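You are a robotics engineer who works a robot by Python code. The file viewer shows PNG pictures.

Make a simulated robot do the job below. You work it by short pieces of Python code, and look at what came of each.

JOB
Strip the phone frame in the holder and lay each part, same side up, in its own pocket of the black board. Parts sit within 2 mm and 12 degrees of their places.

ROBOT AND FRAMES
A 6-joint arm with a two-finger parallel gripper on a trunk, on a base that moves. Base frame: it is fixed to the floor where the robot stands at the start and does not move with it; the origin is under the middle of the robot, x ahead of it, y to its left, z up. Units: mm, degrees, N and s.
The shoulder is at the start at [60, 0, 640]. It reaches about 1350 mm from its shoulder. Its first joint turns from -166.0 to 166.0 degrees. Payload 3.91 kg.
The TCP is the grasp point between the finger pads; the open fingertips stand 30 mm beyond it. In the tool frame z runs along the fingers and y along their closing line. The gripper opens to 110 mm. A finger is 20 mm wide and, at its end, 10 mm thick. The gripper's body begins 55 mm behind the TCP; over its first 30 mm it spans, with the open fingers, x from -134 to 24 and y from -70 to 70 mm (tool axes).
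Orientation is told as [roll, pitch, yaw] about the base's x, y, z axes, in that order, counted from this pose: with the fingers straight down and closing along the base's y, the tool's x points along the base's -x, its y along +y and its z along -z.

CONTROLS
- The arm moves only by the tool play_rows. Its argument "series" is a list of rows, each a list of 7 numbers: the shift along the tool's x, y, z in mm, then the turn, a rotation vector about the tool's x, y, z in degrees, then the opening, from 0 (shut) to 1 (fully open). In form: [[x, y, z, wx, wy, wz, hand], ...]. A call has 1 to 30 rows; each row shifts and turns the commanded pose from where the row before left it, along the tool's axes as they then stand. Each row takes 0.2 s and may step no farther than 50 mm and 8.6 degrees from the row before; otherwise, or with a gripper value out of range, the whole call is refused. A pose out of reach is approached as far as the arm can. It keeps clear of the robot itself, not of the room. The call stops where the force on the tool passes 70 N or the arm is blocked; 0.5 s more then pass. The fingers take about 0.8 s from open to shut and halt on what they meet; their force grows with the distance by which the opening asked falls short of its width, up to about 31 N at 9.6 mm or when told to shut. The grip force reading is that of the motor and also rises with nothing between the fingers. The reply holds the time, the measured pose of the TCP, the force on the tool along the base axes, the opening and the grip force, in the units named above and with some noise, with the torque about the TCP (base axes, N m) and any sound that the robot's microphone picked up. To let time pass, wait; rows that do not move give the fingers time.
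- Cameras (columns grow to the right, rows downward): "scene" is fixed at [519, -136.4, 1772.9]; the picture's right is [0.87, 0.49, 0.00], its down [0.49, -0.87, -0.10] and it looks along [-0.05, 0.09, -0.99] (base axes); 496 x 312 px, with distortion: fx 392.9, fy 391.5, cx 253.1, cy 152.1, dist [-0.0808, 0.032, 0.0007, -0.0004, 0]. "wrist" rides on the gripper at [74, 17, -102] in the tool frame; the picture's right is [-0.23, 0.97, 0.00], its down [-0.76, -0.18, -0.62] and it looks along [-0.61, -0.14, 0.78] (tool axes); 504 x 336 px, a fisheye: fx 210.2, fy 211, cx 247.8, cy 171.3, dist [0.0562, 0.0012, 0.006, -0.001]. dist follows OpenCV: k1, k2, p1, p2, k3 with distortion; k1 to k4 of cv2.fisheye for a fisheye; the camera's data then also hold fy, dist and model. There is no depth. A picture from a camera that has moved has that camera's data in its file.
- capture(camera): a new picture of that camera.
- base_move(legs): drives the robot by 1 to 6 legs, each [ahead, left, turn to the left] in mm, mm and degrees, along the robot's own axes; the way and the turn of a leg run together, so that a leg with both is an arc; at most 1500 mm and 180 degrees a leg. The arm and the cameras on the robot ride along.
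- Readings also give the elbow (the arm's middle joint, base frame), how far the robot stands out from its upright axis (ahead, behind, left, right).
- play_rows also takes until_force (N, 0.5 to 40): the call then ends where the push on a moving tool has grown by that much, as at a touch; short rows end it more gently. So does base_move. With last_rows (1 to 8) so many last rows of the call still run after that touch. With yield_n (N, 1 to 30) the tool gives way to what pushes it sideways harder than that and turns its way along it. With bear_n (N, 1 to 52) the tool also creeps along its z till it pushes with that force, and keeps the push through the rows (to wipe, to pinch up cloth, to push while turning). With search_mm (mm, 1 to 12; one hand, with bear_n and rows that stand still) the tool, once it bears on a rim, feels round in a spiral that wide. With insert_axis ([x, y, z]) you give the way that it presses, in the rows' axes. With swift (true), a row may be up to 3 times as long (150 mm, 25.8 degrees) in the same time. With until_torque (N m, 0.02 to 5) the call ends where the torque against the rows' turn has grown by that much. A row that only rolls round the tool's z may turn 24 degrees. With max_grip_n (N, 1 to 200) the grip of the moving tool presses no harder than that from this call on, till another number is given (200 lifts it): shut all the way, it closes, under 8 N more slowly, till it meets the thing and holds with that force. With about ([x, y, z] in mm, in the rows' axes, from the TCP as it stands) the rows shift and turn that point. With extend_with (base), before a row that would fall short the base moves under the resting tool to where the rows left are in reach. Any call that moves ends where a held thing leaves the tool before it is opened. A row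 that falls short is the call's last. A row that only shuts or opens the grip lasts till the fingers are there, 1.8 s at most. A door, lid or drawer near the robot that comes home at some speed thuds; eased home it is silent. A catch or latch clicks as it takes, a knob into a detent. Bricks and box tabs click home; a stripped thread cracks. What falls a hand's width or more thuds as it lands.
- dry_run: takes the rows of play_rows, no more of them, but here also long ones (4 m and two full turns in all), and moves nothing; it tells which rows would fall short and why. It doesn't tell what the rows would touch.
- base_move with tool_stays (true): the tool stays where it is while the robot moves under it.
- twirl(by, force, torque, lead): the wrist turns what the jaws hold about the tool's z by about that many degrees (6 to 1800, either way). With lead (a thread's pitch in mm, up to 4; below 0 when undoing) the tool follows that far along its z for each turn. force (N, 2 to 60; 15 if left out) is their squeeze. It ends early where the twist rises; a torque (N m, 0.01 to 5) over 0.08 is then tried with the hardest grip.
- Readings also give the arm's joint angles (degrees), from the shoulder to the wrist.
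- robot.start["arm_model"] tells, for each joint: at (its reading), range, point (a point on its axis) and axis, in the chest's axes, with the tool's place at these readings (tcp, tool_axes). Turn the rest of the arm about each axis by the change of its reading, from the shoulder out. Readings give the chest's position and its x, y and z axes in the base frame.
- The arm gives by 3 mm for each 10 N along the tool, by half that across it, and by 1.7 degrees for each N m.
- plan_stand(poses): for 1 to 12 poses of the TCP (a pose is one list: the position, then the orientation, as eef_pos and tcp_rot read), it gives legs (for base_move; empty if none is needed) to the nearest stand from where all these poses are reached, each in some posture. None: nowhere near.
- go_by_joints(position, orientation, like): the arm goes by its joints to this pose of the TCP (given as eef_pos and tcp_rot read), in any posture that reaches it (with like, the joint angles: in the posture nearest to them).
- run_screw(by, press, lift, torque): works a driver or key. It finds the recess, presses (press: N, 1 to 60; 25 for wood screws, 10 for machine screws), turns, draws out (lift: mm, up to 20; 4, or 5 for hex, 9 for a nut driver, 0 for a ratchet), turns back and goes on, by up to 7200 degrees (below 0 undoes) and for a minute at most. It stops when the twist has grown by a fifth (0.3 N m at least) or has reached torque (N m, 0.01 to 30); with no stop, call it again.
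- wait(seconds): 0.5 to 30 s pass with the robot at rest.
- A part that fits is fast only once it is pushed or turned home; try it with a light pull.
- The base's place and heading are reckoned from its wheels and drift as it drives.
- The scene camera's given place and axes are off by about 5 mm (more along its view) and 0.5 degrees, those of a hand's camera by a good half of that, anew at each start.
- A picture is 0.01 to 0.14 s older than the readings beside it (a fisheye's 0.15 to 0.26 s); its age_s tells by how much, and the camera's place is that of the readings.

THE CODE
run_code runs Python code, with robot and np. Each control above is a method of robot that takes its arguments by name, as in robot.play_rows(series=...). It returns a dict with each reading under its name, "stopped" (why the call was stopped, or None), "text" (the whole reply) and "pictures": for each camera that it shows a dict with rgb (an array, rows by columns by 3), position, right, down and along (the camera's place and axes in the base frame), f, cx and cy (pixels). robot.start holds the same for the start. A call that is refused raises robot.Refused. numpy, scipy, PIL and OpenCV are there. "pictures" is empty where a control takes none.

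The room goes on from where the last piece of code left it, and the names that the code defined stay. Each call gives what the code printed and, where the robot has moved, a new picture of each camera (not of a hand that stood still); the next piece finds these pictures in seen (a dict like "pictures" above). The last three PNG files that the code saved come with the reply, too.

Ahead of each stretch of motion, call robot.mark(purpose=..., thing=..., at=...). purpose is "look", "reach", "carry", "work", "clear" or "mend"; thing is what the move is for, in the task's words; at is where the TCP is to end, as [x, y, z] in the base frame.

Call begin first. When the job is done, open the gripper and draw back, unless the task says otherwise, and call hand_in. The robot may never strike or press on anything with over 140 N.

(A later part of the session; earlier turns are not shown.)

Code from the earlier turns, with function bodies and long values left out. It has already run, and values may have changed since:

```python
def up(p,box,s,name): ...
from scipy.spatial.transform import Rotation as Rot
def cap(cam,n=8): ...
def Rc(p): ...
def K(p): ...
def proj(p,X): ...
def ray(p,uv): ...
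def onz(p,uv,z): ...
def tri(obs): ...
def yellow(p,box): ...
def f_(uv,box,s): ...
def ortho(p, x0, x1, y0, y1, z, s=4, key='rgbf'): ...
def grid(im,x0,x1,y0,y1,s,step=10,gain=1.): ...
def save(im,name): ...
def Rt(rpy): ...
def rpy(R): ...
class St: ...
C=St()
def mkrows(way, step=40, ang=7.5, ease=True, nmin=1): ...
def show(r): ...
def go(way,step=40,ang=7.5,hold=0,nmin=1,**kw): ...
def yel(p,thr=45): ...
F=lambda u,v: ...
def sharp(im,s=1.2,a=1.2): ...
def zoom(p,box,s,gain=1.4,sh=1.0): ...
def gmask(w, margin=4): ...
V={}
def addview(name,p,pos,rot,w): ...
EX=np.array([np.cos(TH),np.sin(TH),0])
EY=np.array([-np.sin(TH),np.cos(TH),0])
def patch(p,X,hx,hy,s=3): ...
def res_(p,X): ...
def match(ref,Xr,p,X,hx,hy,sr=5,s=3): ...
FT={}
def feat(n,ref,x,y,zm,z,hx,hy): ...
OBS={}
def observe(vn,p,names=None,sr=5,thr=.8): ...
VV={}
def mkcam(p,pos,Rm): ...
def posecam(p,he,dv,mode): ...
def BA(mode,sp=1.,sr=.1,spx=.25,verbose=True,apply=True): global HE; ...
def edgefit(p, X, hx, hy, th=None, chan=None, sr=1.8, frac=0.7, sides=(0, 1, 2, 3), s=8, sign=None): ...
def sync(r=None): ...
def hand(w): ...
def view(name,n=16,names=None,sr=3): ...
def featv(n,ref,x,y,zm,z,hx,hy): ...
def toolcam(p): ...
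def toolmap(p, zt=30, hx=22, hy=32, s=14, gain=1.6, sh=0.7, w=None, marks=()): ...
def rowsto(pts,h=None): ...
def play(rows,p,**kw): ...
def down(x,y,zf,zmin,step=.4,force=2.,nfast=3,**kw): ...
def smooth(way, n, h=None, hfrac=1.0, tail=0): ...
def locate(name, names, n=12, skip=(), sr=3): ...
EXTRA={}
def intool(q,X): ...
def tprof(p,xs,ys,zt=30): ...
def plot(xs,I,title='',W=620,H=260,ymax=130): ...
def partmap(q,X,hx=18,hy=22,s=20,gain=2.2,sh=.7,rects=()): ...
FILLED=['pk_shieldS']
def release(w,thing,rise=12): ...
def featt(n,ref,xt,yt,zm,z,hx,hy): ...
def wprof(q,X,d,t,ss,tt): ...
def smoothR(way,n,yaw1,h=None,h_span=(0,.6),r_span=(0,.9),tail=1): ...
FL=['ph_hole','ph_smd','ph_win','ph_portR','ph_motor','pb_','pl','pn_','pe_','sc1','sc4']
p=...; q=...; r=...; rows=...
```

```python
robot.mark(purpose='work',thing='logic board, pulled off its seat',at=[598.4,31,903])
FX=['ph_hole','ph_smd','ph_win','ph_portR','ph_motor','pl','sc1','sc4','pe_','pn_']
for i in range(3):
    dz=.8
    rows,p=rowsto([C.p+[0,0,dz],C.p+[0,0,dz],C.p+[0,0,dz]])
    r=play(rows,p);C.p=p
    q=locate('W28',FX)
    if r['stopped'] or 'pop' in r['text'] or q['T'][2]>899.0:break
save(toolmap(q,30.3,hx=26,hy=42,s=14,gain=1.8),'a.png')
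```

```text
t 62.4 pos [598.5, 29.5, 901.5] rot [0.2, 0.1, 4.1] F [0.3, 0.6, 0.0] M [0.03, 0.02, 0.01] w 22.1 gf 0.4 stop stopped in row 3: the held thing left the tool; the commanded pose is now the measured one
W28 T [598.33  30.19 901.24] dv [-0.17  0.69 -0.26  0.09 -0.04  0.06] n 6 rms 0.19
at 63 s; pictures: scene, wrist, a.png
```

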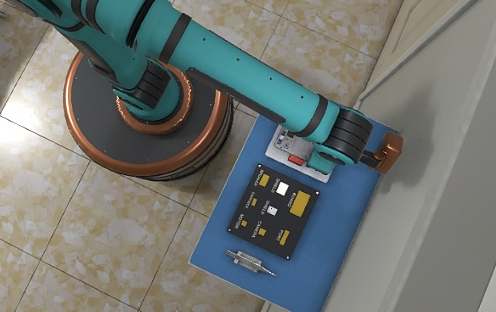

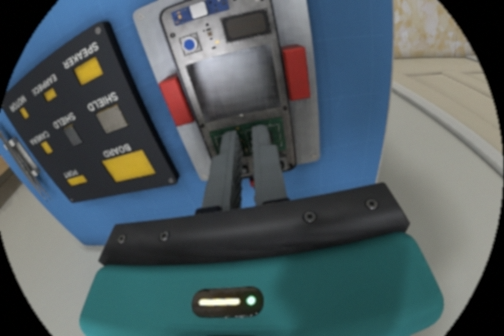

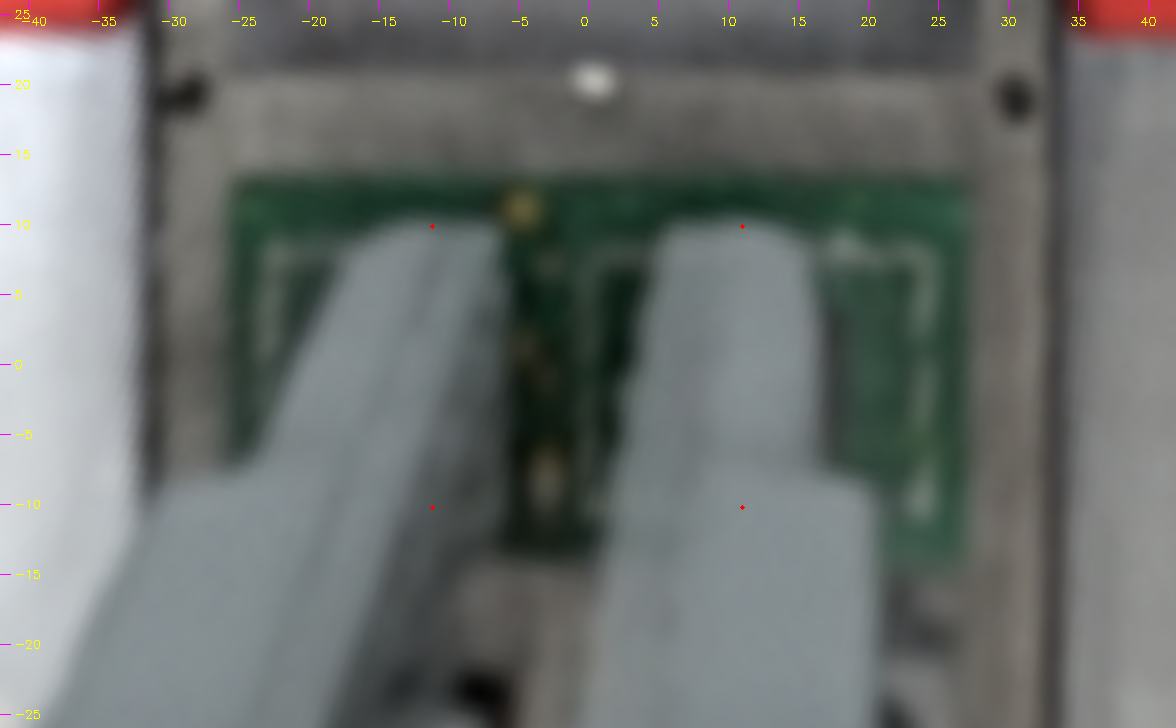

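```python
for n in ['W22','W26']: V[n]=EXTRA[n]
def featp(n,ref,u,v,z,hx,hy):
    q=VV[ref];uv=np.array([u,v],float);FT[n]=dict(ref=ref,uv=uv,X=onz(q,uv,z)[0],hx=hx,hy=hy)
z5=lambda u,v:(130+(u+.5)/5-.5,(v+.5)/5-.5)
featp('pq_gold','W22',*z5(434,206),865.7,2,2);featp('pq_d1','W22',*z5(419,234),866,1.7,1.8);featp('pq_d2','W22',*z5(387,120),866,1.6,1.8)
featp('pq_hole4','W22',*z5(766,530),866.2,2,2)
print({n:FT[n]['X'] for n in FT if n.startswith('pq')})
for n in('pn_dots2',):
    FT[n]['X']=onz(VV[FT[n]['ref']],FT[n]['uv'],865.8)[0]
PV=['W3','W4','W5','W10','W11','W16','W17','W18','W19','W22','W26']
for it in range(2):
    for vn in PV:
        observe(vn,VV[vn],names=['ph_motor','ph_conn','ph_hole','ph_smd','ph_win','ph_portR','pl','sc','pb_','pn_','pc_','pe_','pq_'],sr=2,thr=.8)
    for vn in('W22','W26'): observe(vn,VV[vn],names=['pk_board','pk_speaker','pk_port','pk_earpiece','tx_'],sr=3,thr=.85)
    for k in list(OBS):
        if k[1] in('pb_fence',) and k[0] in('W3','W4','W5'): OBS.pop(k)
    o=BA('tcp',sp=1.1,sr=.1,verbose=it==1)
for n in o:
    if n.startswith(('ph','pb','pn','pc','pe','pq')): print(n,o[n],[v for v in V if (v,n) in OBS])
for v in['W5','W8','W11','W17','W19','W26']: print(v,VV[v]['T'])
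print(o['tx_motor'],o['pk_motor'])
```

```text
{'pq_gold': array([528.16,  22.66, 865.7 ]), 'pq_d1': array([531.29,  20.11, 866.  ]), 'pq_d2': array([516.28,  19.11, 866.  ]), 'pq_hole4': array([578.93,  60.16, 866.2 ])}
tcp cost 119.2 he [ 2.3   0.7  -1.34 -0.11 -0.37 -0.13]
tcp cost 120.6 he [ 2.3   0.69 -1.34 -0.12 -0.37 -0.13]
W0 dv [ 0.62  0.5   1.09  0.04 -0.02 -0.03] tcp-read [0.62 0.5  1.09] rpy [ 0.04 -0.02 -0.03] n 18 rms 0.14
W1 dv [-0.34  0.48 -1.27 -0.04 -0.03  0.09] tcp-read [-0.34  0.48 -1.27] rpy [-0.15  0.3  35.79] n 15 rms 0.11
W2 dv [-0.27 -0.31  0.49  0.02  0.01 -0.27] tcp-read [-0.27 -0.31  0.49] rpy [ 0.22 -0.01 69.73] n 26 rms 0.23
W3 dv [ 0.78 -0.08  0.57  0.04  0.01  0.01] tcp-read [ 0.78 -0.08  0.57] rpy [ 0.1  -0.04 94.01] n 28 rms 0.14
W4 dv [ 0.31  0.23 -0.08 -0.01 -0.04  0.05] tcp-read [ 0.31  0.23 -0.08] rpy [ 0.16  0.01 94.05] n 24 rms 0.19
W5 dv [ 1.01  0.91  0.3   0.03 -0.    0.04] tcp-read [1.01 0.91 0.3 ] rpy [ 0.19 -0.03 94.04] n 20 rms 0.15
W7 dv [-1.3   0.62  0.66  0.01  0.02  0.01] tcp-read [-1.3   0.62  0.66] rpy [-0.08  0.19 94.01] n 9 rms 0.05
W8 dv [-0.21  0.32 -0.05  0.01  0.    0.  ] tcp-read [-0.21  0.32 -0.05] rpy [-0.1   0.19 94.  ] n 9 rms 0.06
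W9 dv [-0.46  0.2  -0.48  0.   -0.01  0.01] tcp-read [-0.46  0.2  -0.48] rpy [-0.01  0.1  94.01] n 10 rms 0.06
W10 dv [-0.04 -0.09  0.68  0.01 -0.   -0.01] tcp-read [-0.04 -0.09  0.68] rpy [-0.    0.19 93.99] n 22 rms 0.07
W11 dv [-0.74 -0.43 -0.98 -0.02 -0.04  0.02] tcp-read [-0.74 -0.43 -0.98] rpy [-0.04  0.12 94.02] n 23 rms 0.09
W13 dv [ 0.73 -2.05 -0.58 -0.    0.   -0.12] tcp-read [ 0.73 -2.05 -0.58] rpy [ 0.1   0.1  93.98] n 7 rms 0.17
W16 dv [ 0.25 -1.15  0.97 -0.03  0.    0.02] tcp-read [ 0.25 -1.15  0.97] rpy [ 0.    0.03 94.02] n 24 rms 0.09
W17 dv [ 0.63 -0.48 -0.59 -0.03 -0.04  0.06] tcp-read [ 0.63 -0.48 -0.59] rpy [-0.03 -0.06 94.06] n 23 rms 0.09
W18 dv [-1.38  0.03  0.58 -0.    0.06 -0.1 ] tcp-read [-1.38  0.03  0.58] rpy [ 0.26  0.2  94.  ] n 22 rms 0.26
W19 dv [-0.08  0.32 -1.21  0.01  0.04 -0.09] tcp-read [-0.08  0.32 -1.21] rpy [ 0.24  0.08 94.01] n 20 rms 0.29
W22 dv [ 0.52  1.24  0.27  0.07 -0.03  0.45] tcp-read [0.52 1.24 0.27] rpy [0.37 0.07 4.45] n 26 rms 0.12
W26 dv [-0.03 -0.25 -0.35 -0.03  0.03 -0.12] tcp-read [-0.03 -0.25 -0.35] rpy [0.18 0.04 4.08] n 25 rms 0.09
ph_motor [525.63   4.96 869.28] ['W1', 'W3', 'W4', 'W5', 'W10', 'W11', 'W16', 'W17', 'W18', 'W19']
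ph_conn [506.55  16.07 871.43] ['W0', 'W1', 'W2', 'W3', 'W4', 'W5', 'W10', 'W11', 'W16', 'W17', 'W18', 'W19']
ph_shS [601.31  12.99 872.15] ['W2', 'W3']
ph_ear [628.41  18.1  866.86] ['W2', 'W3']
ph_spk [520.09  42.74 866.2 ] ['W3', 'W4', 'W5', 'W10', 'W11', 'W16', 'W17']
ph_hole1 [517.05  -4.55 866.35] ['W2', 'W3', 'W4', 'W5', 'W10', 'W11', 'W16', 'W17', 'W18', 'W19', 'W22', 'W26']
ph_portR [506.78   4.32 866.96] ['W2', 'W3', 'W4', 'W5', 'W10', 'W11', 'W16', 'W17', 'W18', 'W19']
ph_portL [506.68  27.18 870.23] ['W2', 'W3', 'W4', 'W5', 'W10', 'W11', 'W16', 'W17', 'W18', 'W19']
ph_smd [523.78  19.16 865.74] ['W3', 'W4', 'W5', 'W10', 'W11', 'W16', 'W17', 'W18', 'W19', 'W22', 'W26']
ph_hole2 [634.04   4.05 866.33] ['W3', 'W4', 'W5', 'W10', 'W11', 'W16', 'W17', 'W18', 'W19']
ph_hole3 [583.29  -0.89 866.68] ['W3', 'W4', 'W10', 'W11', 'W16', 'W17', 'W18', 'W19', 'W22', 'W26']
ph_brdc [615.19   6.37 866.1 ] ['W2', 'W3', 'W4']
ph_shSc [610.73   7.95 871.56] ['W2', 'W3']
ph_red1 [559.78 -14.42 866.17] ['W4', 'W5', 'W10', 'W11', 'W16', 'W17']
ph_smd2 [503.28  45.2  865.67] ['W2', 'W3', 'W4', 'W5', 'W10', 'W11', 'W16', 'W17', 'W18', 'W19']
ph_win [539.31  -0.12 866.06] ['W3', 'W4', 'W5', 'W10', 'W11', 'W16', 'W17', 'W18', 'W19', 'W22', 'W26']
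ph_spkT [519.85  31.02 868.56] ['W2', 'W3', 'W4', 'W5', 'W10', 'W11', 'W16', 'W17', 'W18', 'W19']
ph_shS2 [601.67  13.91 871.62] ['W2', 'W3', 'W4', 'W5']
ph_shS3 [608.77   8.91 871.51] ['W2', 'W3', 'W4', 'W5']
pb_gold [588.6   24.62 869.35] ['W3', 'W16', 'W17', 'W22', 'W26']
pb_dots [606.81  25.87 869.97] ['W3', 'W10', 'W11', 'W16', 'W17', 'W18', 'W22', 'W26']
pb_fence [609.03   8.64 870.05] ['W10', 'W11', 'W16', 'W17', 'W18', 'W19', 'W22', 'W26']
pb_corner [615.27   5.01 868.82] ['W3', 'W4', 'W10', 'W11', 'W16', 'W17', 'W18', 'W19']
pn_dots2 [632.44  33.68 865.92] ['W3', 'W11', 'W18', 'W19', 'W22']
pc_lens [624.65  51.35 871.67] ['W18', 'W19', 'W22', 'W26']
pe_mesh [627.88  18.32 869.51] ['W3', 'W10', 'W11', 'W16', 'W17', 'W18', 'W19', 'W22', 'W26']
pq_gold [527.85  22.34 865.85] ['W4', 'W5', 'W16', 'W22', 'W26']
pq_d1 [531.12  19.69 865.71] ['W3', 'W4', 'W5', 'W10', 'W11', 'W16', 'W17', 'W18', 'W19', 'W22', 'W26']
pq_d2 [515.98  18.64 865.7 ] ['W3', 'W4', 'W5', 'W10', 'W11', 'W16', 'W17', 'W18', 'W19', 'W22', 'W26']
pq_hole4 [578.94  60.08 867.18] ['W18', 'W22', 'W26']
W5 [602.41  12.21 900.1 ]
W8 [ 569.39 -143.98  883.05]
W11 [600.16  32.67 900.22]
W17 [599.53  33.62 902.01]
W19 [625.62  52.02 900.99]
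W26 [598.47  30.75 899.45]
[ 513.85 -199.88  851.92] [ 527.03 -198.86  850.09]
at 63 s; pictures: none, as the robot has not moved
```

```python
ss=np.arange(-10,10,.1);ims=[]
for v in['W4','W18','W22','W26']:
    q=VV[v];row=[]
    for X,d,t,k,nm in(([570,-5,865.75],EY,EX,1,'right rim'),([528,-8,865.75],EY,EX,1,'right rim low'),([637,12,865.75],EX,EY,0,'end rim')):
        X=np.array(X,float)
        if nm=='right rim': X=np.array([622,-1,865.75])
        sl=X-q['position'];sl=np.array([sl@EX,sl@EY])/-sl[2]
        row.append(plot(ss,wprof(q,X,d,t,ss,np.arange(-3,3,.5)),v+' '+nm+' slope %.2f'%sl[k],ymax=220,H=220,W=460))
    ims.append(np.hstack(row))
save(np.vstack(ims),'a.png')
b=(490,650,-25,80)
save(np.hstack([grid(ortho(VV[v],*b,865.75,7),*b,7,10,1.5) for v in('W22','W18')]),'b.png')
```

```text
at 63 s; pictures: a.png, b.png
```

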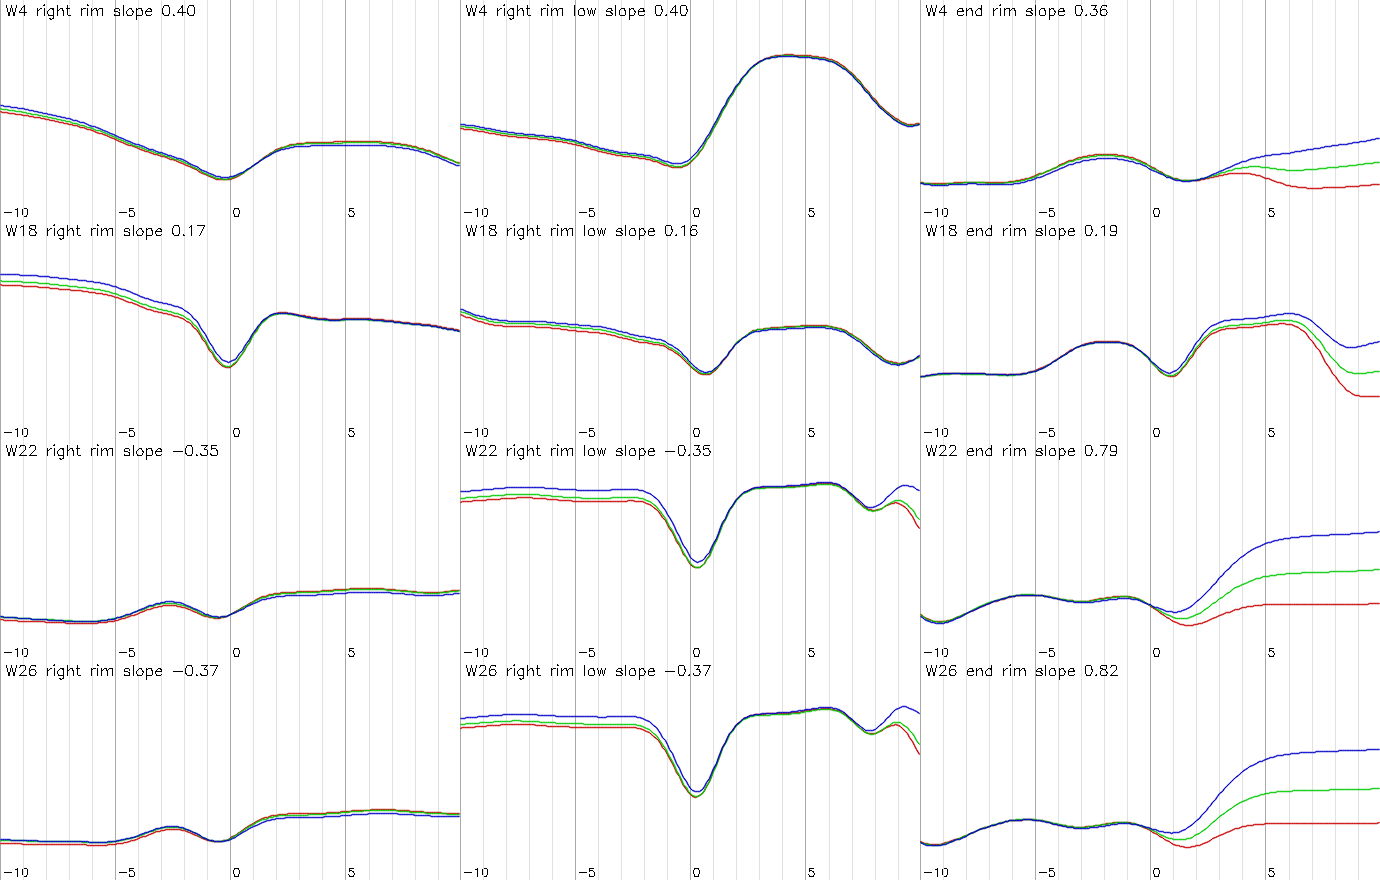

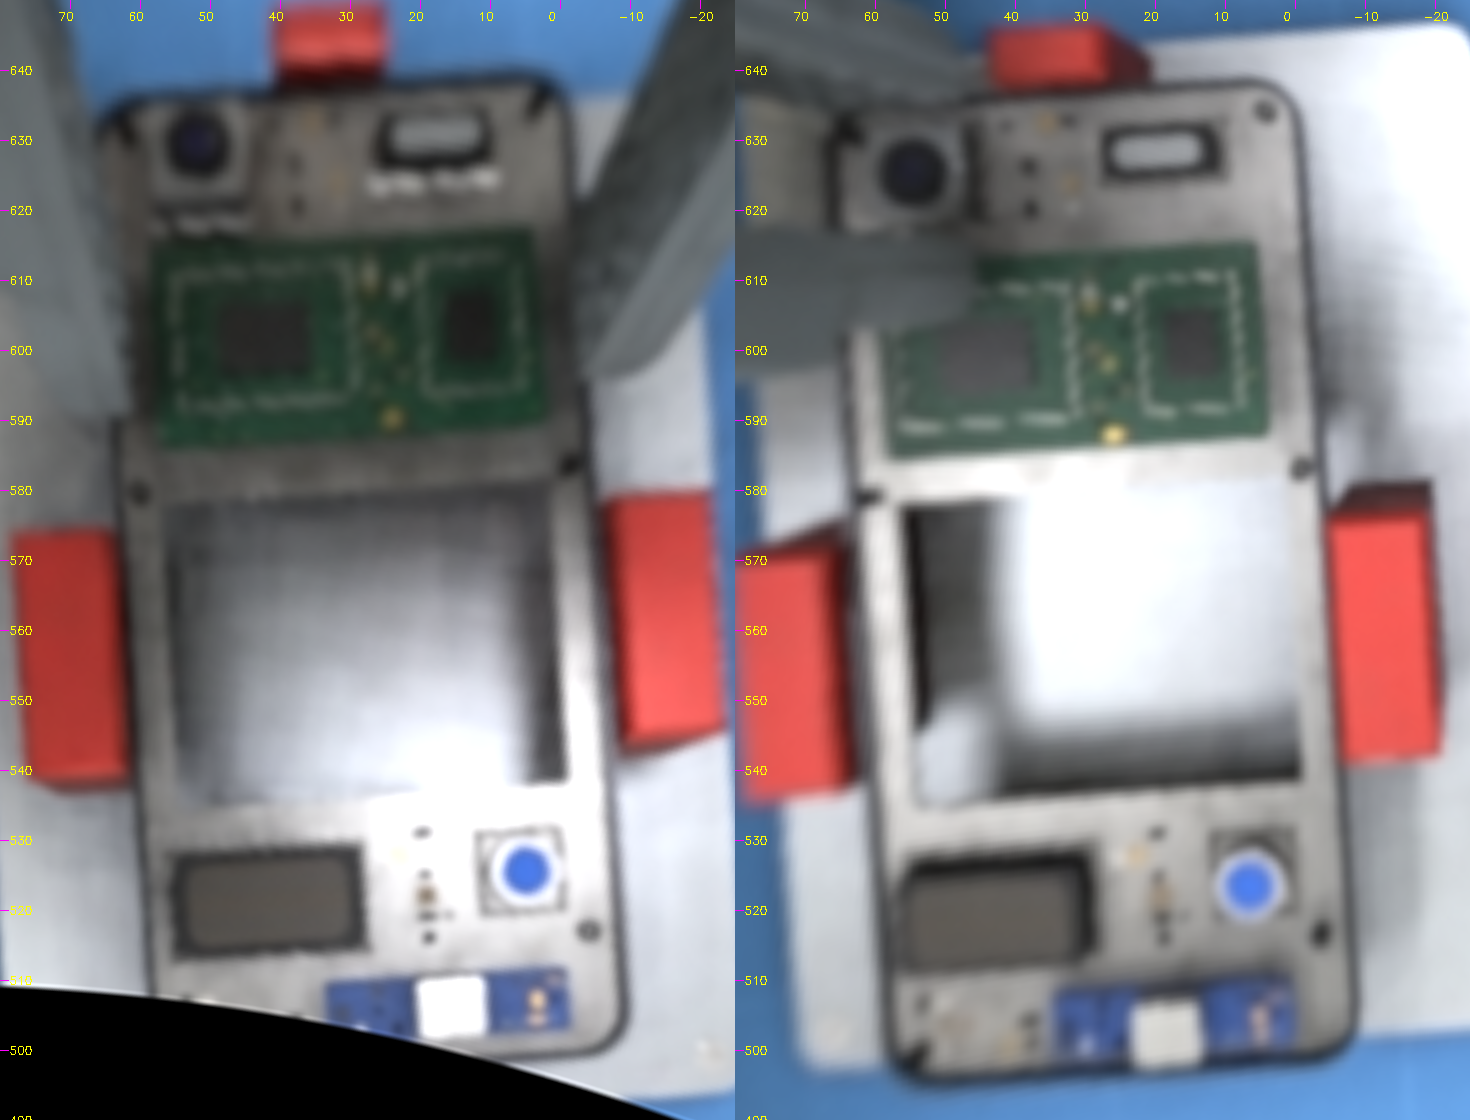

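```python
for v in('W16','W17','W22','W26'): print(v,edgefit(VV[v],[600.2,30.3,869],13.7,27,chan=[-1,.8,0],frac=.6)[:2])
def smoothE(way,n,e1,h=None,h_span=(0,.6),r_span=(0,.9),tail=1):
    from math import comb
    P=np.array([C.p]+[list(w) for w in way],float);m=len(P)-1
    tt=np.linspace(0,1,400);B=sum(comb(m,k)*(tt**k*(1-tt)**(m-k))[:,None]*P[k] for k in range(m+1))
    L=np.r_[0,np.cumsum(np.linalg.norm(np.diff(B,axis=0),axis=1))];t=np.arange(1,n+1)/n;s=t*t*(3-2*t)
    pts=np.stack([np.interp(s*L[-1],L,B[:,k]) for k in range(3)],1)
    e0=rpy(C.R);e1=np.array(e1,float);u=np.clip((t-r_span[0])/(r_span[1]-r_span[0]),0,1);u=.6*u+.4*u*u*(3-2*u)
    rows=[];p=C.p.copy();R=C.R.copy();h=C.h if h is None else h
    for i in range(n):
        Rn=Rt(e0+(e1-e0)*u[i]);g=C.h+(h-C.h)*np.clip((t[i]-h_span[0])/(h_span[1]-h_span[0]),0,1)
        rows.append([*map(float,R.T@(pts[i]-p)),*map(float,np.degrees(Rot.from_matrix(R.T@Rn).as_rotvec())),float(g)]);p,R=pts[i],Rn
    rows+=[[0,0,0,0,0,0,float(h)]]*tail
    return rows,p,R
TH=np.radians(4.0); EX=np.array([np.cos(TH),np.sin(TH),0]); EY=np.array([-np.sin(TH),np.cos(TH),0])
O=np.array([600,30,0.]);AB=lambda a,b,z:O+a*EX+b*EY+[0,0,z];toAB=lambda X:np.array([(np.asarray(X)-O)@EX,(np.asarray(X)-O)@EY,X[2]])
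CORN=np.array([9.46,0,31.1]);RP=Rt([0,-20,94])
tg=AB(0.1,-3,874)-RP@CORN;print(tg,RP[:,2])
C.p=np.array([598.3,30.1,902.1]);C.R=Rt([.2,.1,4.1])
rows,p,R=smoothE([[598.5,29,916],[tg[0],tg[1],917],tg],15,[0,-20,94],h=hand(31),h_span=(0.15,.7),r_span=(0.03,.95))
print(np.round(rows,1).T);print(robot.dry_run(series=rows)['text'])
```

```text
W16 (array([600.13,  30.77, 869.  ]), array([27.75, 54.38]))
W17 (array([600.16,  30.86, 869.  ]), array([27.84, 54.48]))
W22 (array([600.05,  30.62, 869.  ]), array([28.3 , 54.49]))
W26 (array([599.95,  30.6 , 869.  ]), array([28.34, 55.08]))
[600.43  25.27 906.46] [-0.02  0.34 -0.94]
[[-0.  -0.  -0.  -0.1 -0.1 -0.1 -0.1  0.   0.6  0.8  0.6  0.5  0.4  0.2  0.1  0. ]
 [-0.  -0.1 -0.1 -0.2 -0.3 -0.4 -0.5 -0.8 -1.4 -0.6 -0.2 -0.1 -0.  -0.  -0.   0. ]
 [-0.3 -0.7 -1.1 -1.4 -1.7 -1.8 -1.9 -1.8 -0.6  1.5  1.5  1.3  1.   0.7  0.2  0. ]
 [-0.  -0.1 -0.2 -0.4 -0.6 -0.9 -1.1 -1.4 -1.6 -1.7 -1.8 -1.8 -1.7 -1.5 -0.3  0. ]
 [-0.5 -1.1 -1.3 -1.5 -1.6 -1.7 -1.7 -1.7 -1.7 -1.7 -1.6 -1.4 -1.3 -1.1 -0.2  0. ]
 [-2.3 -5.  -5.9 -6.6 -7.1 -7.5 -7.7 -7.7 -7.5 -7.2 -6.8 -6.1 -5.4 -4.4 -1.   0. ]
 [ 0.   0.   0.   0.1  0.1  0.1  0.2  0.2  0.2  0.3  0.3  0.3  0.3  0.3  0.3  0.3]]
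every row is in reach
at 63 s; pictures: scene, wrist
```

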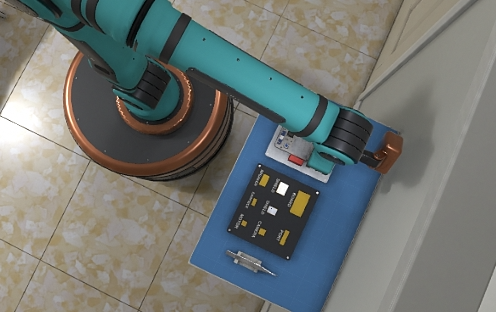

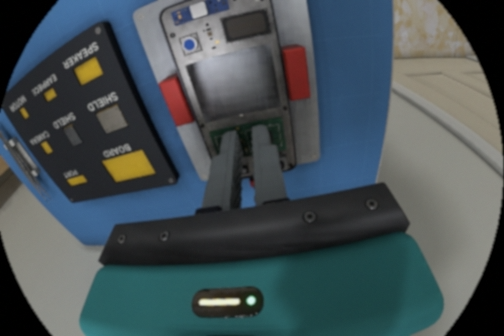

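```python
robot.mark(purpose='mend',thing='logic board, gripped deeper by its long sides',at=[600.4,25.3,898.3])
r0,p=rowsto([C.p+[0,0,2.5]]);C.p=p
rows,p,R=smoothE([[598.5,29,916],[tg[0],tg[1],917],tg],15,[0,-20,94],h=hand(31),h_span=(0.1,.7),r_span=(0.0,.95))
r=play(r0+rows,p,max_grip_n=200);C.R=R
FL=['ph_hole','ph_smd','ph_win','ph_portR','ph_motor','pb_gold','pb_dots','pb_corner','pl','pn_','pe_','sc1','sc4','pq_']
q=locate('W29',FL);C.p=q['T'].copy()
print('corner',toAB(q['T']+q['Rl']@CORN),'rpy',rpy(q['Rl']))
save(zoom(q,(170,40,420,210),5,1.4,.7),'b.png');save(partmap(q,AB(5,0,869),hx=34,hy=36,s=13,gain=1.6),'a.png')
```

```text
t 66.7 pos [599.5, 25.3, 905.4] rot [-0.4, -19.8, 93.9] F [-0.1, -0.5, -0.2] M [0.02, -0.01, 0.01] w 30.7 gf 0.0 stop None
W29 T [600.9   24.33 905.18] dv [ 1.4  -0.97 -0.22  0.05  0.17 -0.27] n 16 rms 0.4
corner [  0.64  -4.05 872.72] rpy [ -0.22 -19.86  93.57]
at 67 s; pictures: scene, wrist, b.png, a.png
```

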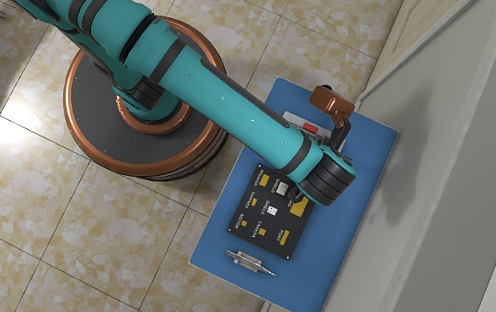

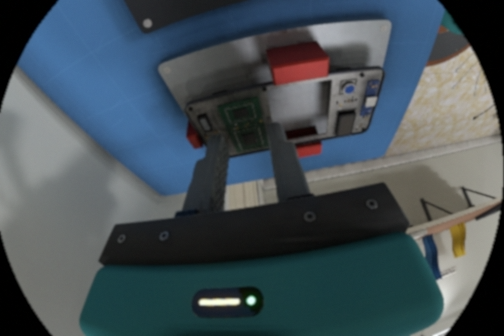

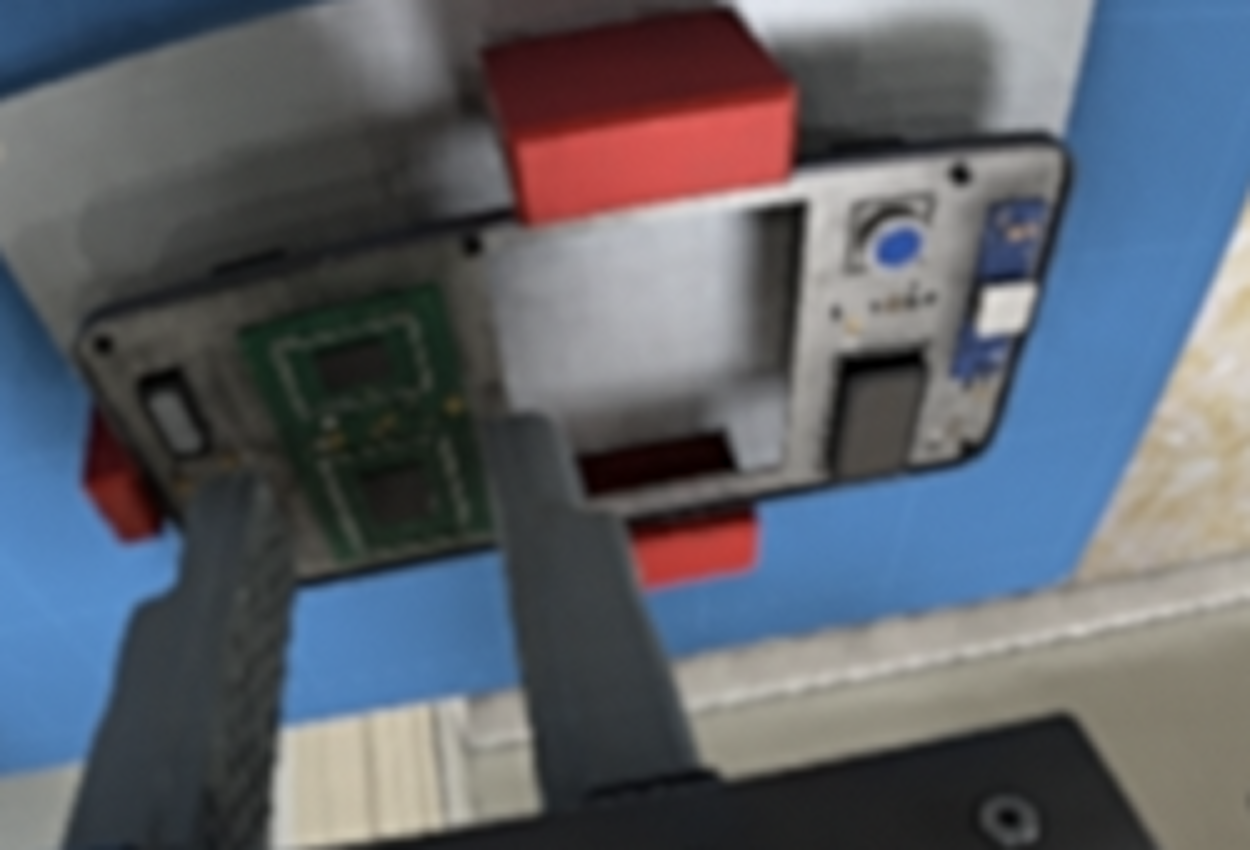

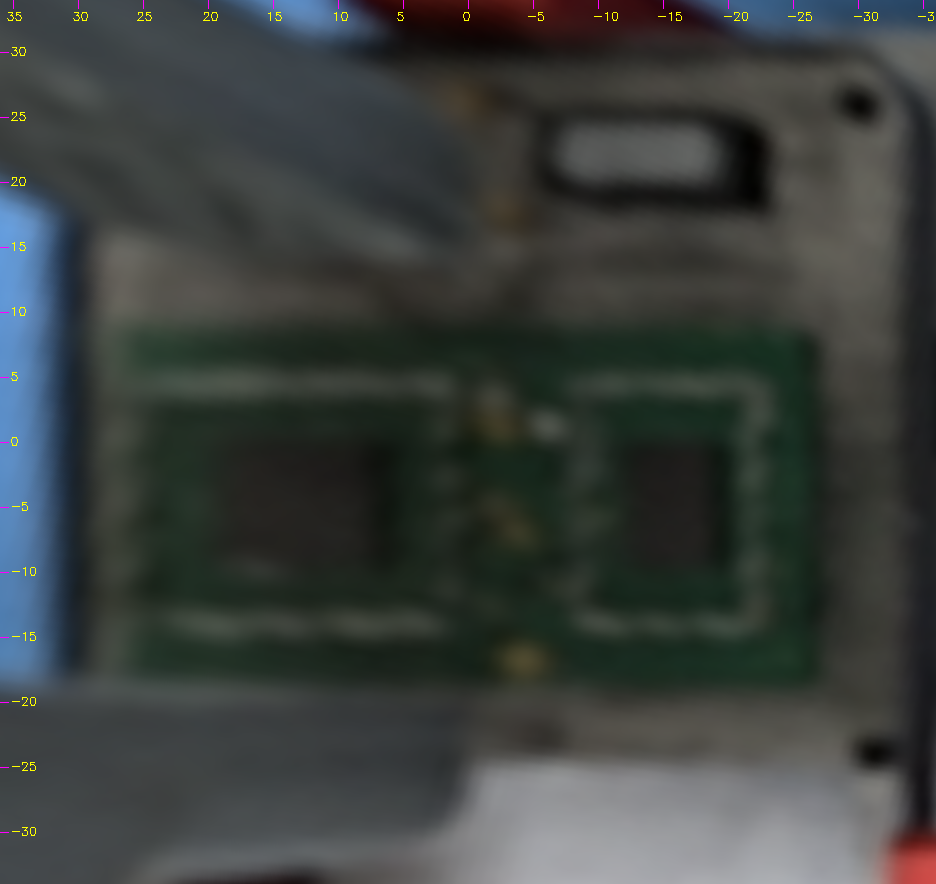

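```python
V['W29']=EXTRA['W29']
o=BA('tcp',sp=1.1,sr=.12,verbose=False)
for n in o:
    if n.startswith(('pb','pn','pc','pe','pq')) or n in('ph_motor','ph_conn','ph_portR','ph_win','tx_motor','pk_motor'): print(n,toAB(o[n]))
for v in['W5','W8','W11','W17','W19','W26']: print(v,VV[v]['T'])
q=VV['W29'];c=toAB(q['T']+q['Rl']@CORN);print('corner',c,rpy(q['Rl']))
print(toAB(edgefit(q,[600.2,30.3,869],13.7,27,chan=[-1,.8,0],frac=.4)[0]))
```

```text
tcp cost 132.2 he [ 2.48  0.84 -1.65 -0.08 -0.38 -0.11]
pk_motor [ -88.9  -223.29  850.42]
tx_motor [-102.11 -223.38  852.26]
ph_motor [-76.12 -19.81 869.38]
ph_conn [-94.29  -7.46 871.71]
ph_portR [-94.6  -19.36 867.74]
ph_win [-62.74 -25.9  866.33]
pb_gold [-11.86  -4.66 869.7 ]
pb_dots [  6.38  -4.68 870.3 ]
pb_fence [  7.41 -22.03 870.39]
pb_corner [ 13.49 -25.85 868.34]
pn_dots2 [ 32.51   1.31 866.26]
pc_lens [ 25.98  19.47 871.99]
pe_mesh [ 26.86 -13.7  869.9 ]
pq_gold [-72.6   -2.7  866.15]
pq_d1 [-69.53  -5.57 866.02]
pq_d2 [-84.72  -5.55 865.96]
pq_hole4 [-19.    31.38 867.48]
W5 [602.31  12.31 900.12]
W8 [ 569.3  -143.92  883.07]
W11 [600.07  32.75 900.24]
W17 [599.44  33.71 902.02]
W19 [625.54  52.08 900.96]
W26 [598.56  30.62 899.41]
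corner [  0.55  -3.85 872.81] [ -0.27 -19.84  93.64]
[  0.18  -0.37 869.  ]
at 67 s; pictures: none, as the robot has not moved
```

```python
CORN=np.array([9.6,0,30.8]);C.p=q['T'].copy()
t=C.p-.35*EX+1.1*EY
r=down(t[0],t[1],901,895.5,step=.4,nfast=3,force=2.5)
q=locate('W30',FL);C.p=q['T'].copy()
print('corner',toAB(q['T']+q['Rl']@CORN),'rpy',rpy(q['Rl']))
save(zoom(q,(170,40,420,210),5,1.4,.7),'b.png');save(partmap(q,AB(5,0,869.3),hx=34,hy=36,s=13,gain=1.8),'a.png')
```

```text
t 70.2 pos [600.3, 25.5, 899.1] rot [-0.3, -19.9, 93.9] F [0.5, 0.4, 1.2] M [0.03, 0.01, 0.0] w 30.7 gf 0.1 stop stopped in row 15: the force on the tool changed by as much as was asked; the commanded pose now lies on the row's line, as far along as the tool got
W30 T [599.64  25.82 898.49] dv [-0.66  0.32 -0.61  0.06 -0.06  0.04] n 16 rms 0.34
corner [ -0.45  -2.66 866.26] rpy [ -0.36 -19.95  93.96]
at 70 s; pictures: scene, wrist, b.png, a.png
```

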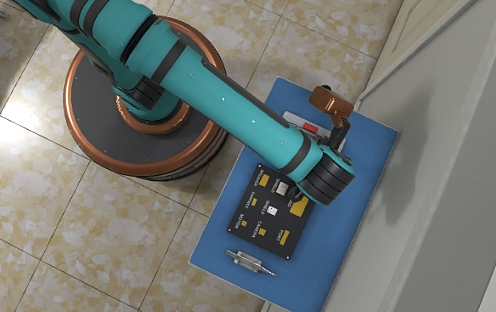

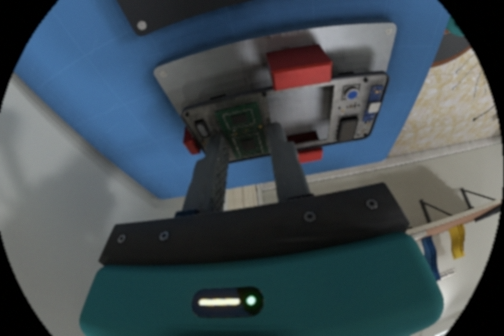

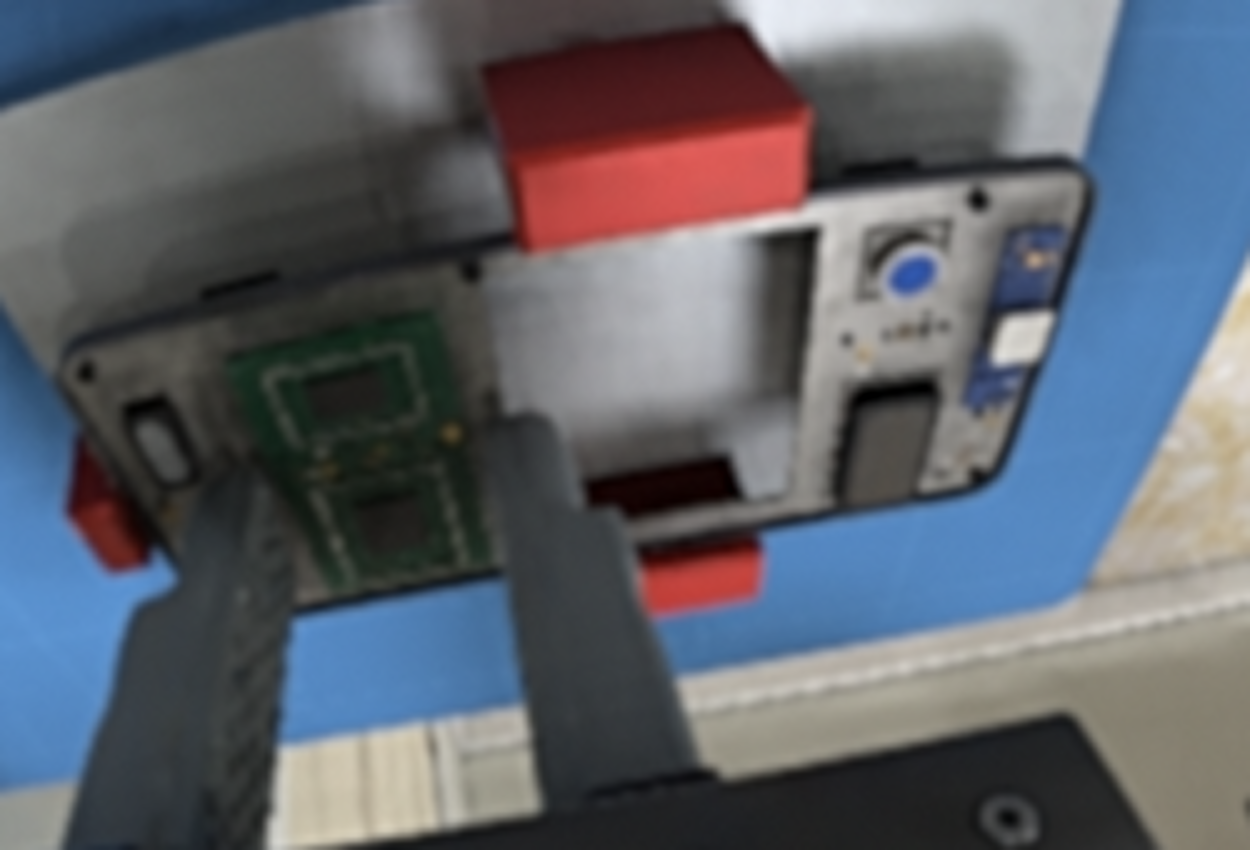

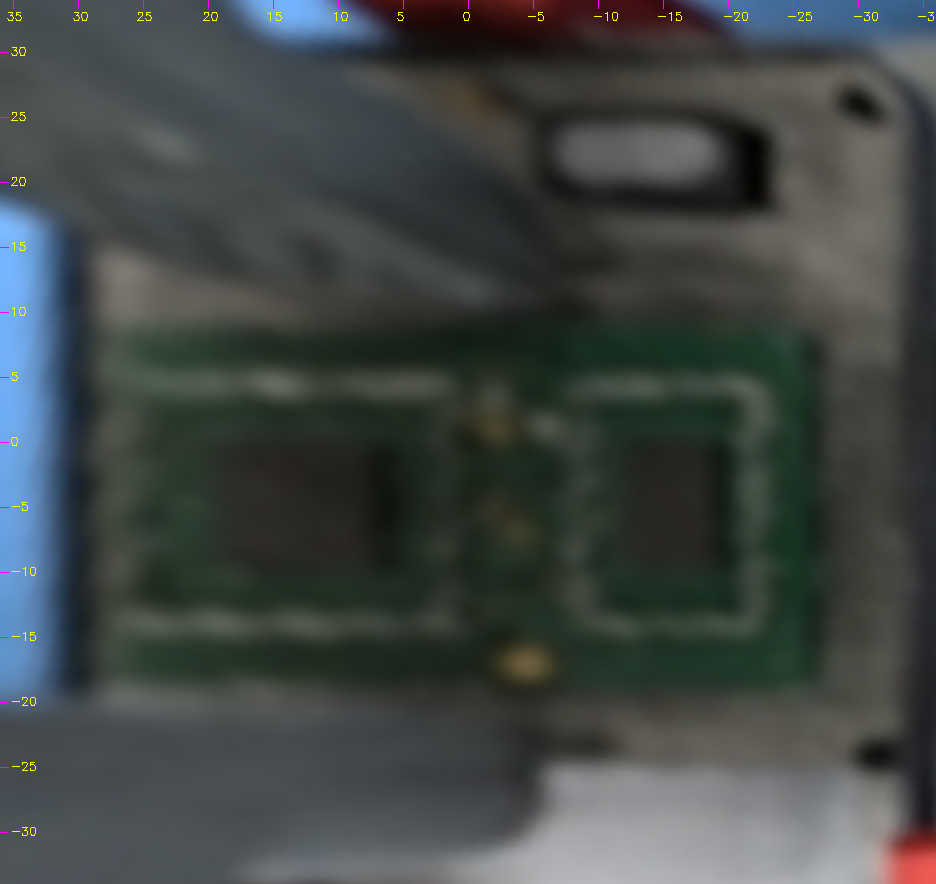

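```python
rows,p=rowsto([C.p+.55*EX],0.0)
r=play(rows,p,max_grip_n=15)
q=locate('W31',FL);C.p=q['T'].copy()
XBt=intool(q,AB(.1,.55,869.4));print('board in tool',XBt,'corner',toAB(q['T']+q['Rl']@CORN))
if 26<r['width']<28.5:
    robot.mark(purpose='carry',thing='logic board to its BOARD pocket',at=[619.5,-101.5,884.5])
    rows,p=rowsto([C.p+[0,0,dz] for dz in(.7,1.5,2.5,3.7,5.5,8,11,14)])
    r=play(rows,p)
q=locate('W32',['ph_hole','ph_smd','ph_win','ph_portR','ph_motor','pl','sc1','sc4','pe_','pq_']);C.p=q['T'].copy()
save(zoom(q,(170,40,420,210),5,1.4,.7),'b.png');save(partmap(q,q['T']+q['Rl']@XBt,hx=26,hy=36,s=13,gain=1.8,rects=[(13.8,27)]),'a.png')
```

```text
t 70.7 pos [600.5, 25.5, 899.2] rot [-0.2, -19.9, 93.9] F [-0.1, -2.4, 0.2] M [-0.02, 0.0, 0.0] w 26.9 gf 14.5 stop None
W31 T [599.87  25.64 898.54] dv [-0.63  0.14 -0.66  0.03 -0.09  0.03] n 15 rms 0.31
board in tool [ 5.34 -0.38 29.07] corner [ -0.27  -2.87 866.32]
t 72.8 pos [600.9, 24.9, 911.6] rot [-0.2, -19.9, 93.9] F [-0.3, 0.6, 0.2] M [0.02, -0.04, 0.01] w 26.9 gf 13.8 stop None
   heard: pop
W32 T [600.39  25.76 911.35] dv [-0.51  0.86 -0.25 -0.   -0.05 -0.03] n 14 rms 0.26
at 73 s; pictures: scene, wrist, b.png, a.png
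```

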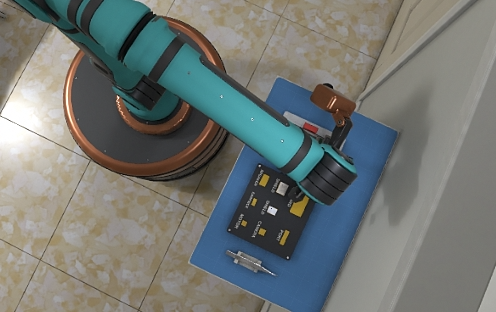

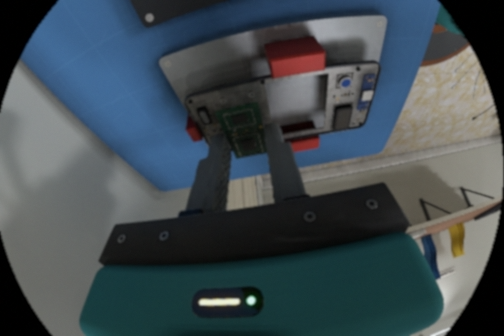

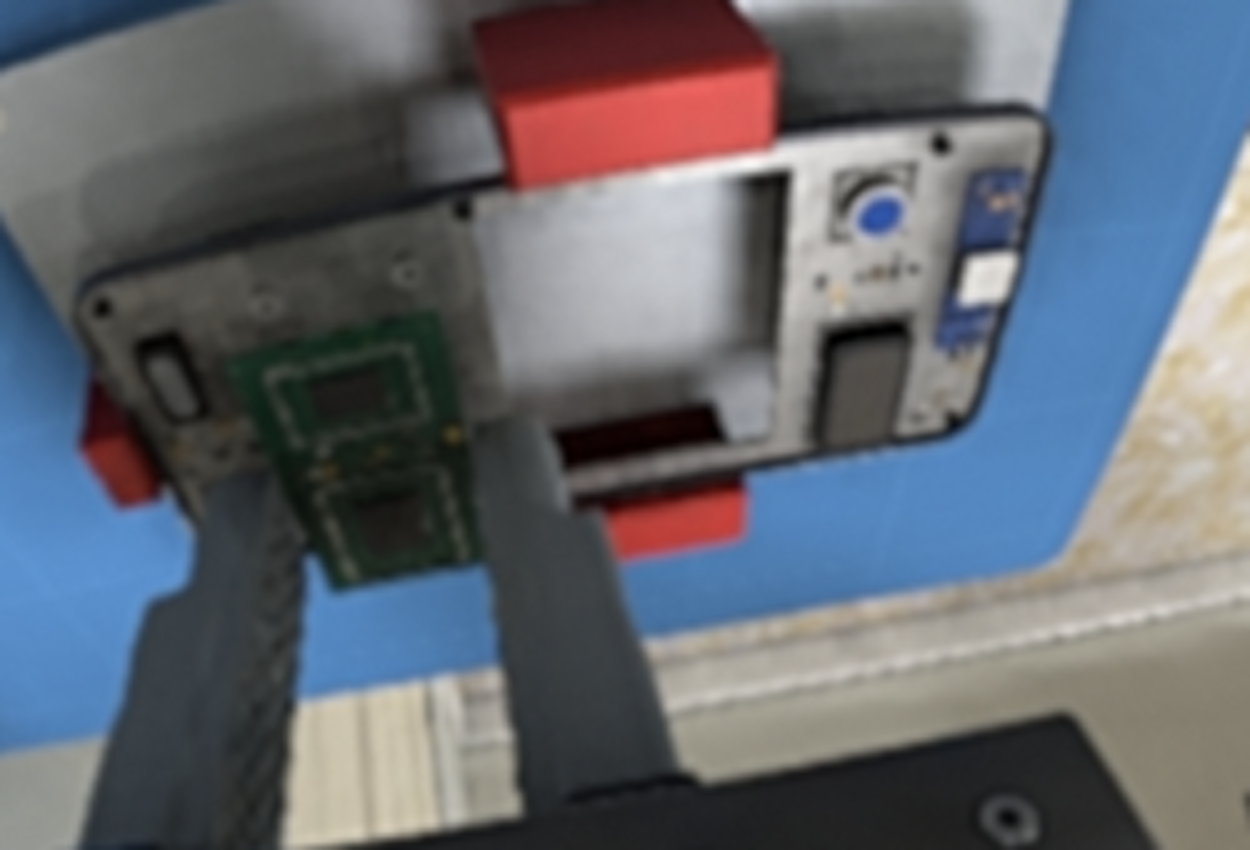

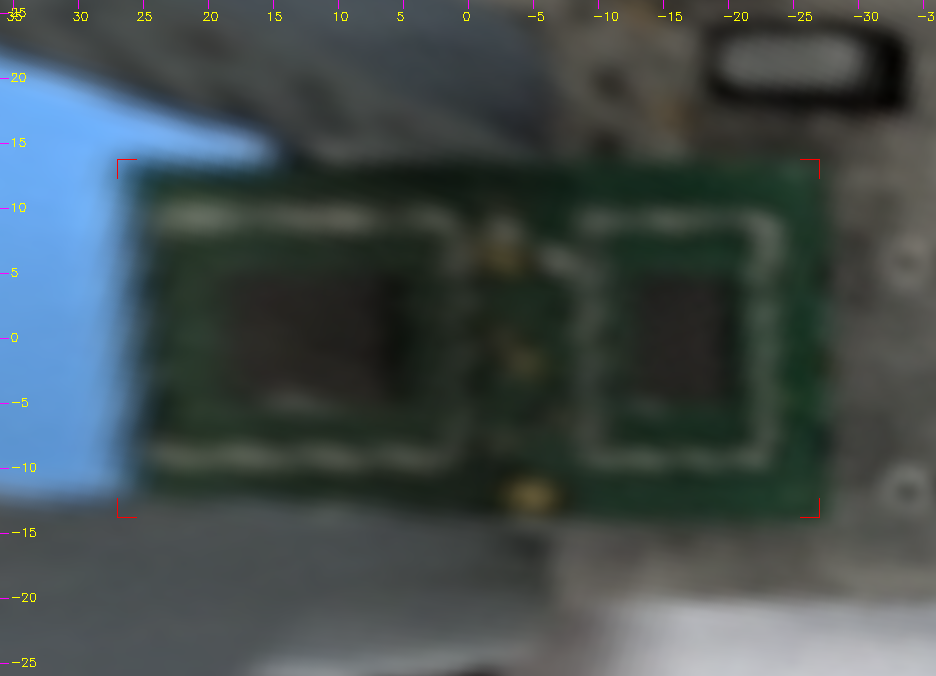

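```python
for v in('W2','W13','W22','W26'): print(v,edgefit(VV[v],FT['pk_board']['X'],14.3,27.3,chan=[.6,.6,-.8],frac=.4,sr=2.5)[:2])
print(FT['pk_board']['X'])
off=C.R@XBt;tg=FT['pk_board']['X']-off;tg[2]=891.5;print(tg)
rows,p=smooth([[606,-30,920],[tg[0],tg[1],917],tg],10,tail=1)
r=play(rows,p)
BD=['pk','tx','sc']
q=locate('W33',BD,skip=FILLED+['pk_board']);C.p=q['T'].copy()
XB=q['T']+q['Rl']@XBt
print('board - pocket',toAB(XB)-toAB(FT['pk_board']['X']),'rpy',rpy(q['Rl']))
save(zoom(q,(130,0,400,210),5,1.5,.7),'b.png');save(partmap(q,XB,hx=26,hy=40,s=13,gain=1.8,rects=[(13.8,27)]),'a.png')
```

```text
W2 (array([618.64, -96.99, 850.39]), array([29.2 , 55.53]))
W13 (array([618.74, -96.75, 850.39]), array([29.05, 55.13]))
W22 (array([618.61, -97.04, 850.39]), array([28.98, 55.01]))
W26 (array([618.68, -97.04, 850.39]), array([28.95, 55.06]))
[618.57 -96.87 850.39]
[ 618.53 -101.81  891.5 ]
t 75.7 pos [617.7, -101.4, 893.4] rot [-0.2, -19.9, 93.9] F [-0.6, -0.1, -1.0] M [-0.02, 0.0, 0.02] w 26.9 gf 13.9 stop None
W33 T [ 618.62 -102.94  892.63] dv [ 0.92 -1.54 -0.77  0.04 -0.02 -0.02] n 7 rms 0.16
board - pocket [ 0.14 -1.16 13.1 ] rpy [ -0.23 -19.94  93.89]
at 76 s; pictures: scene, wrist, b.png, a.png
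```

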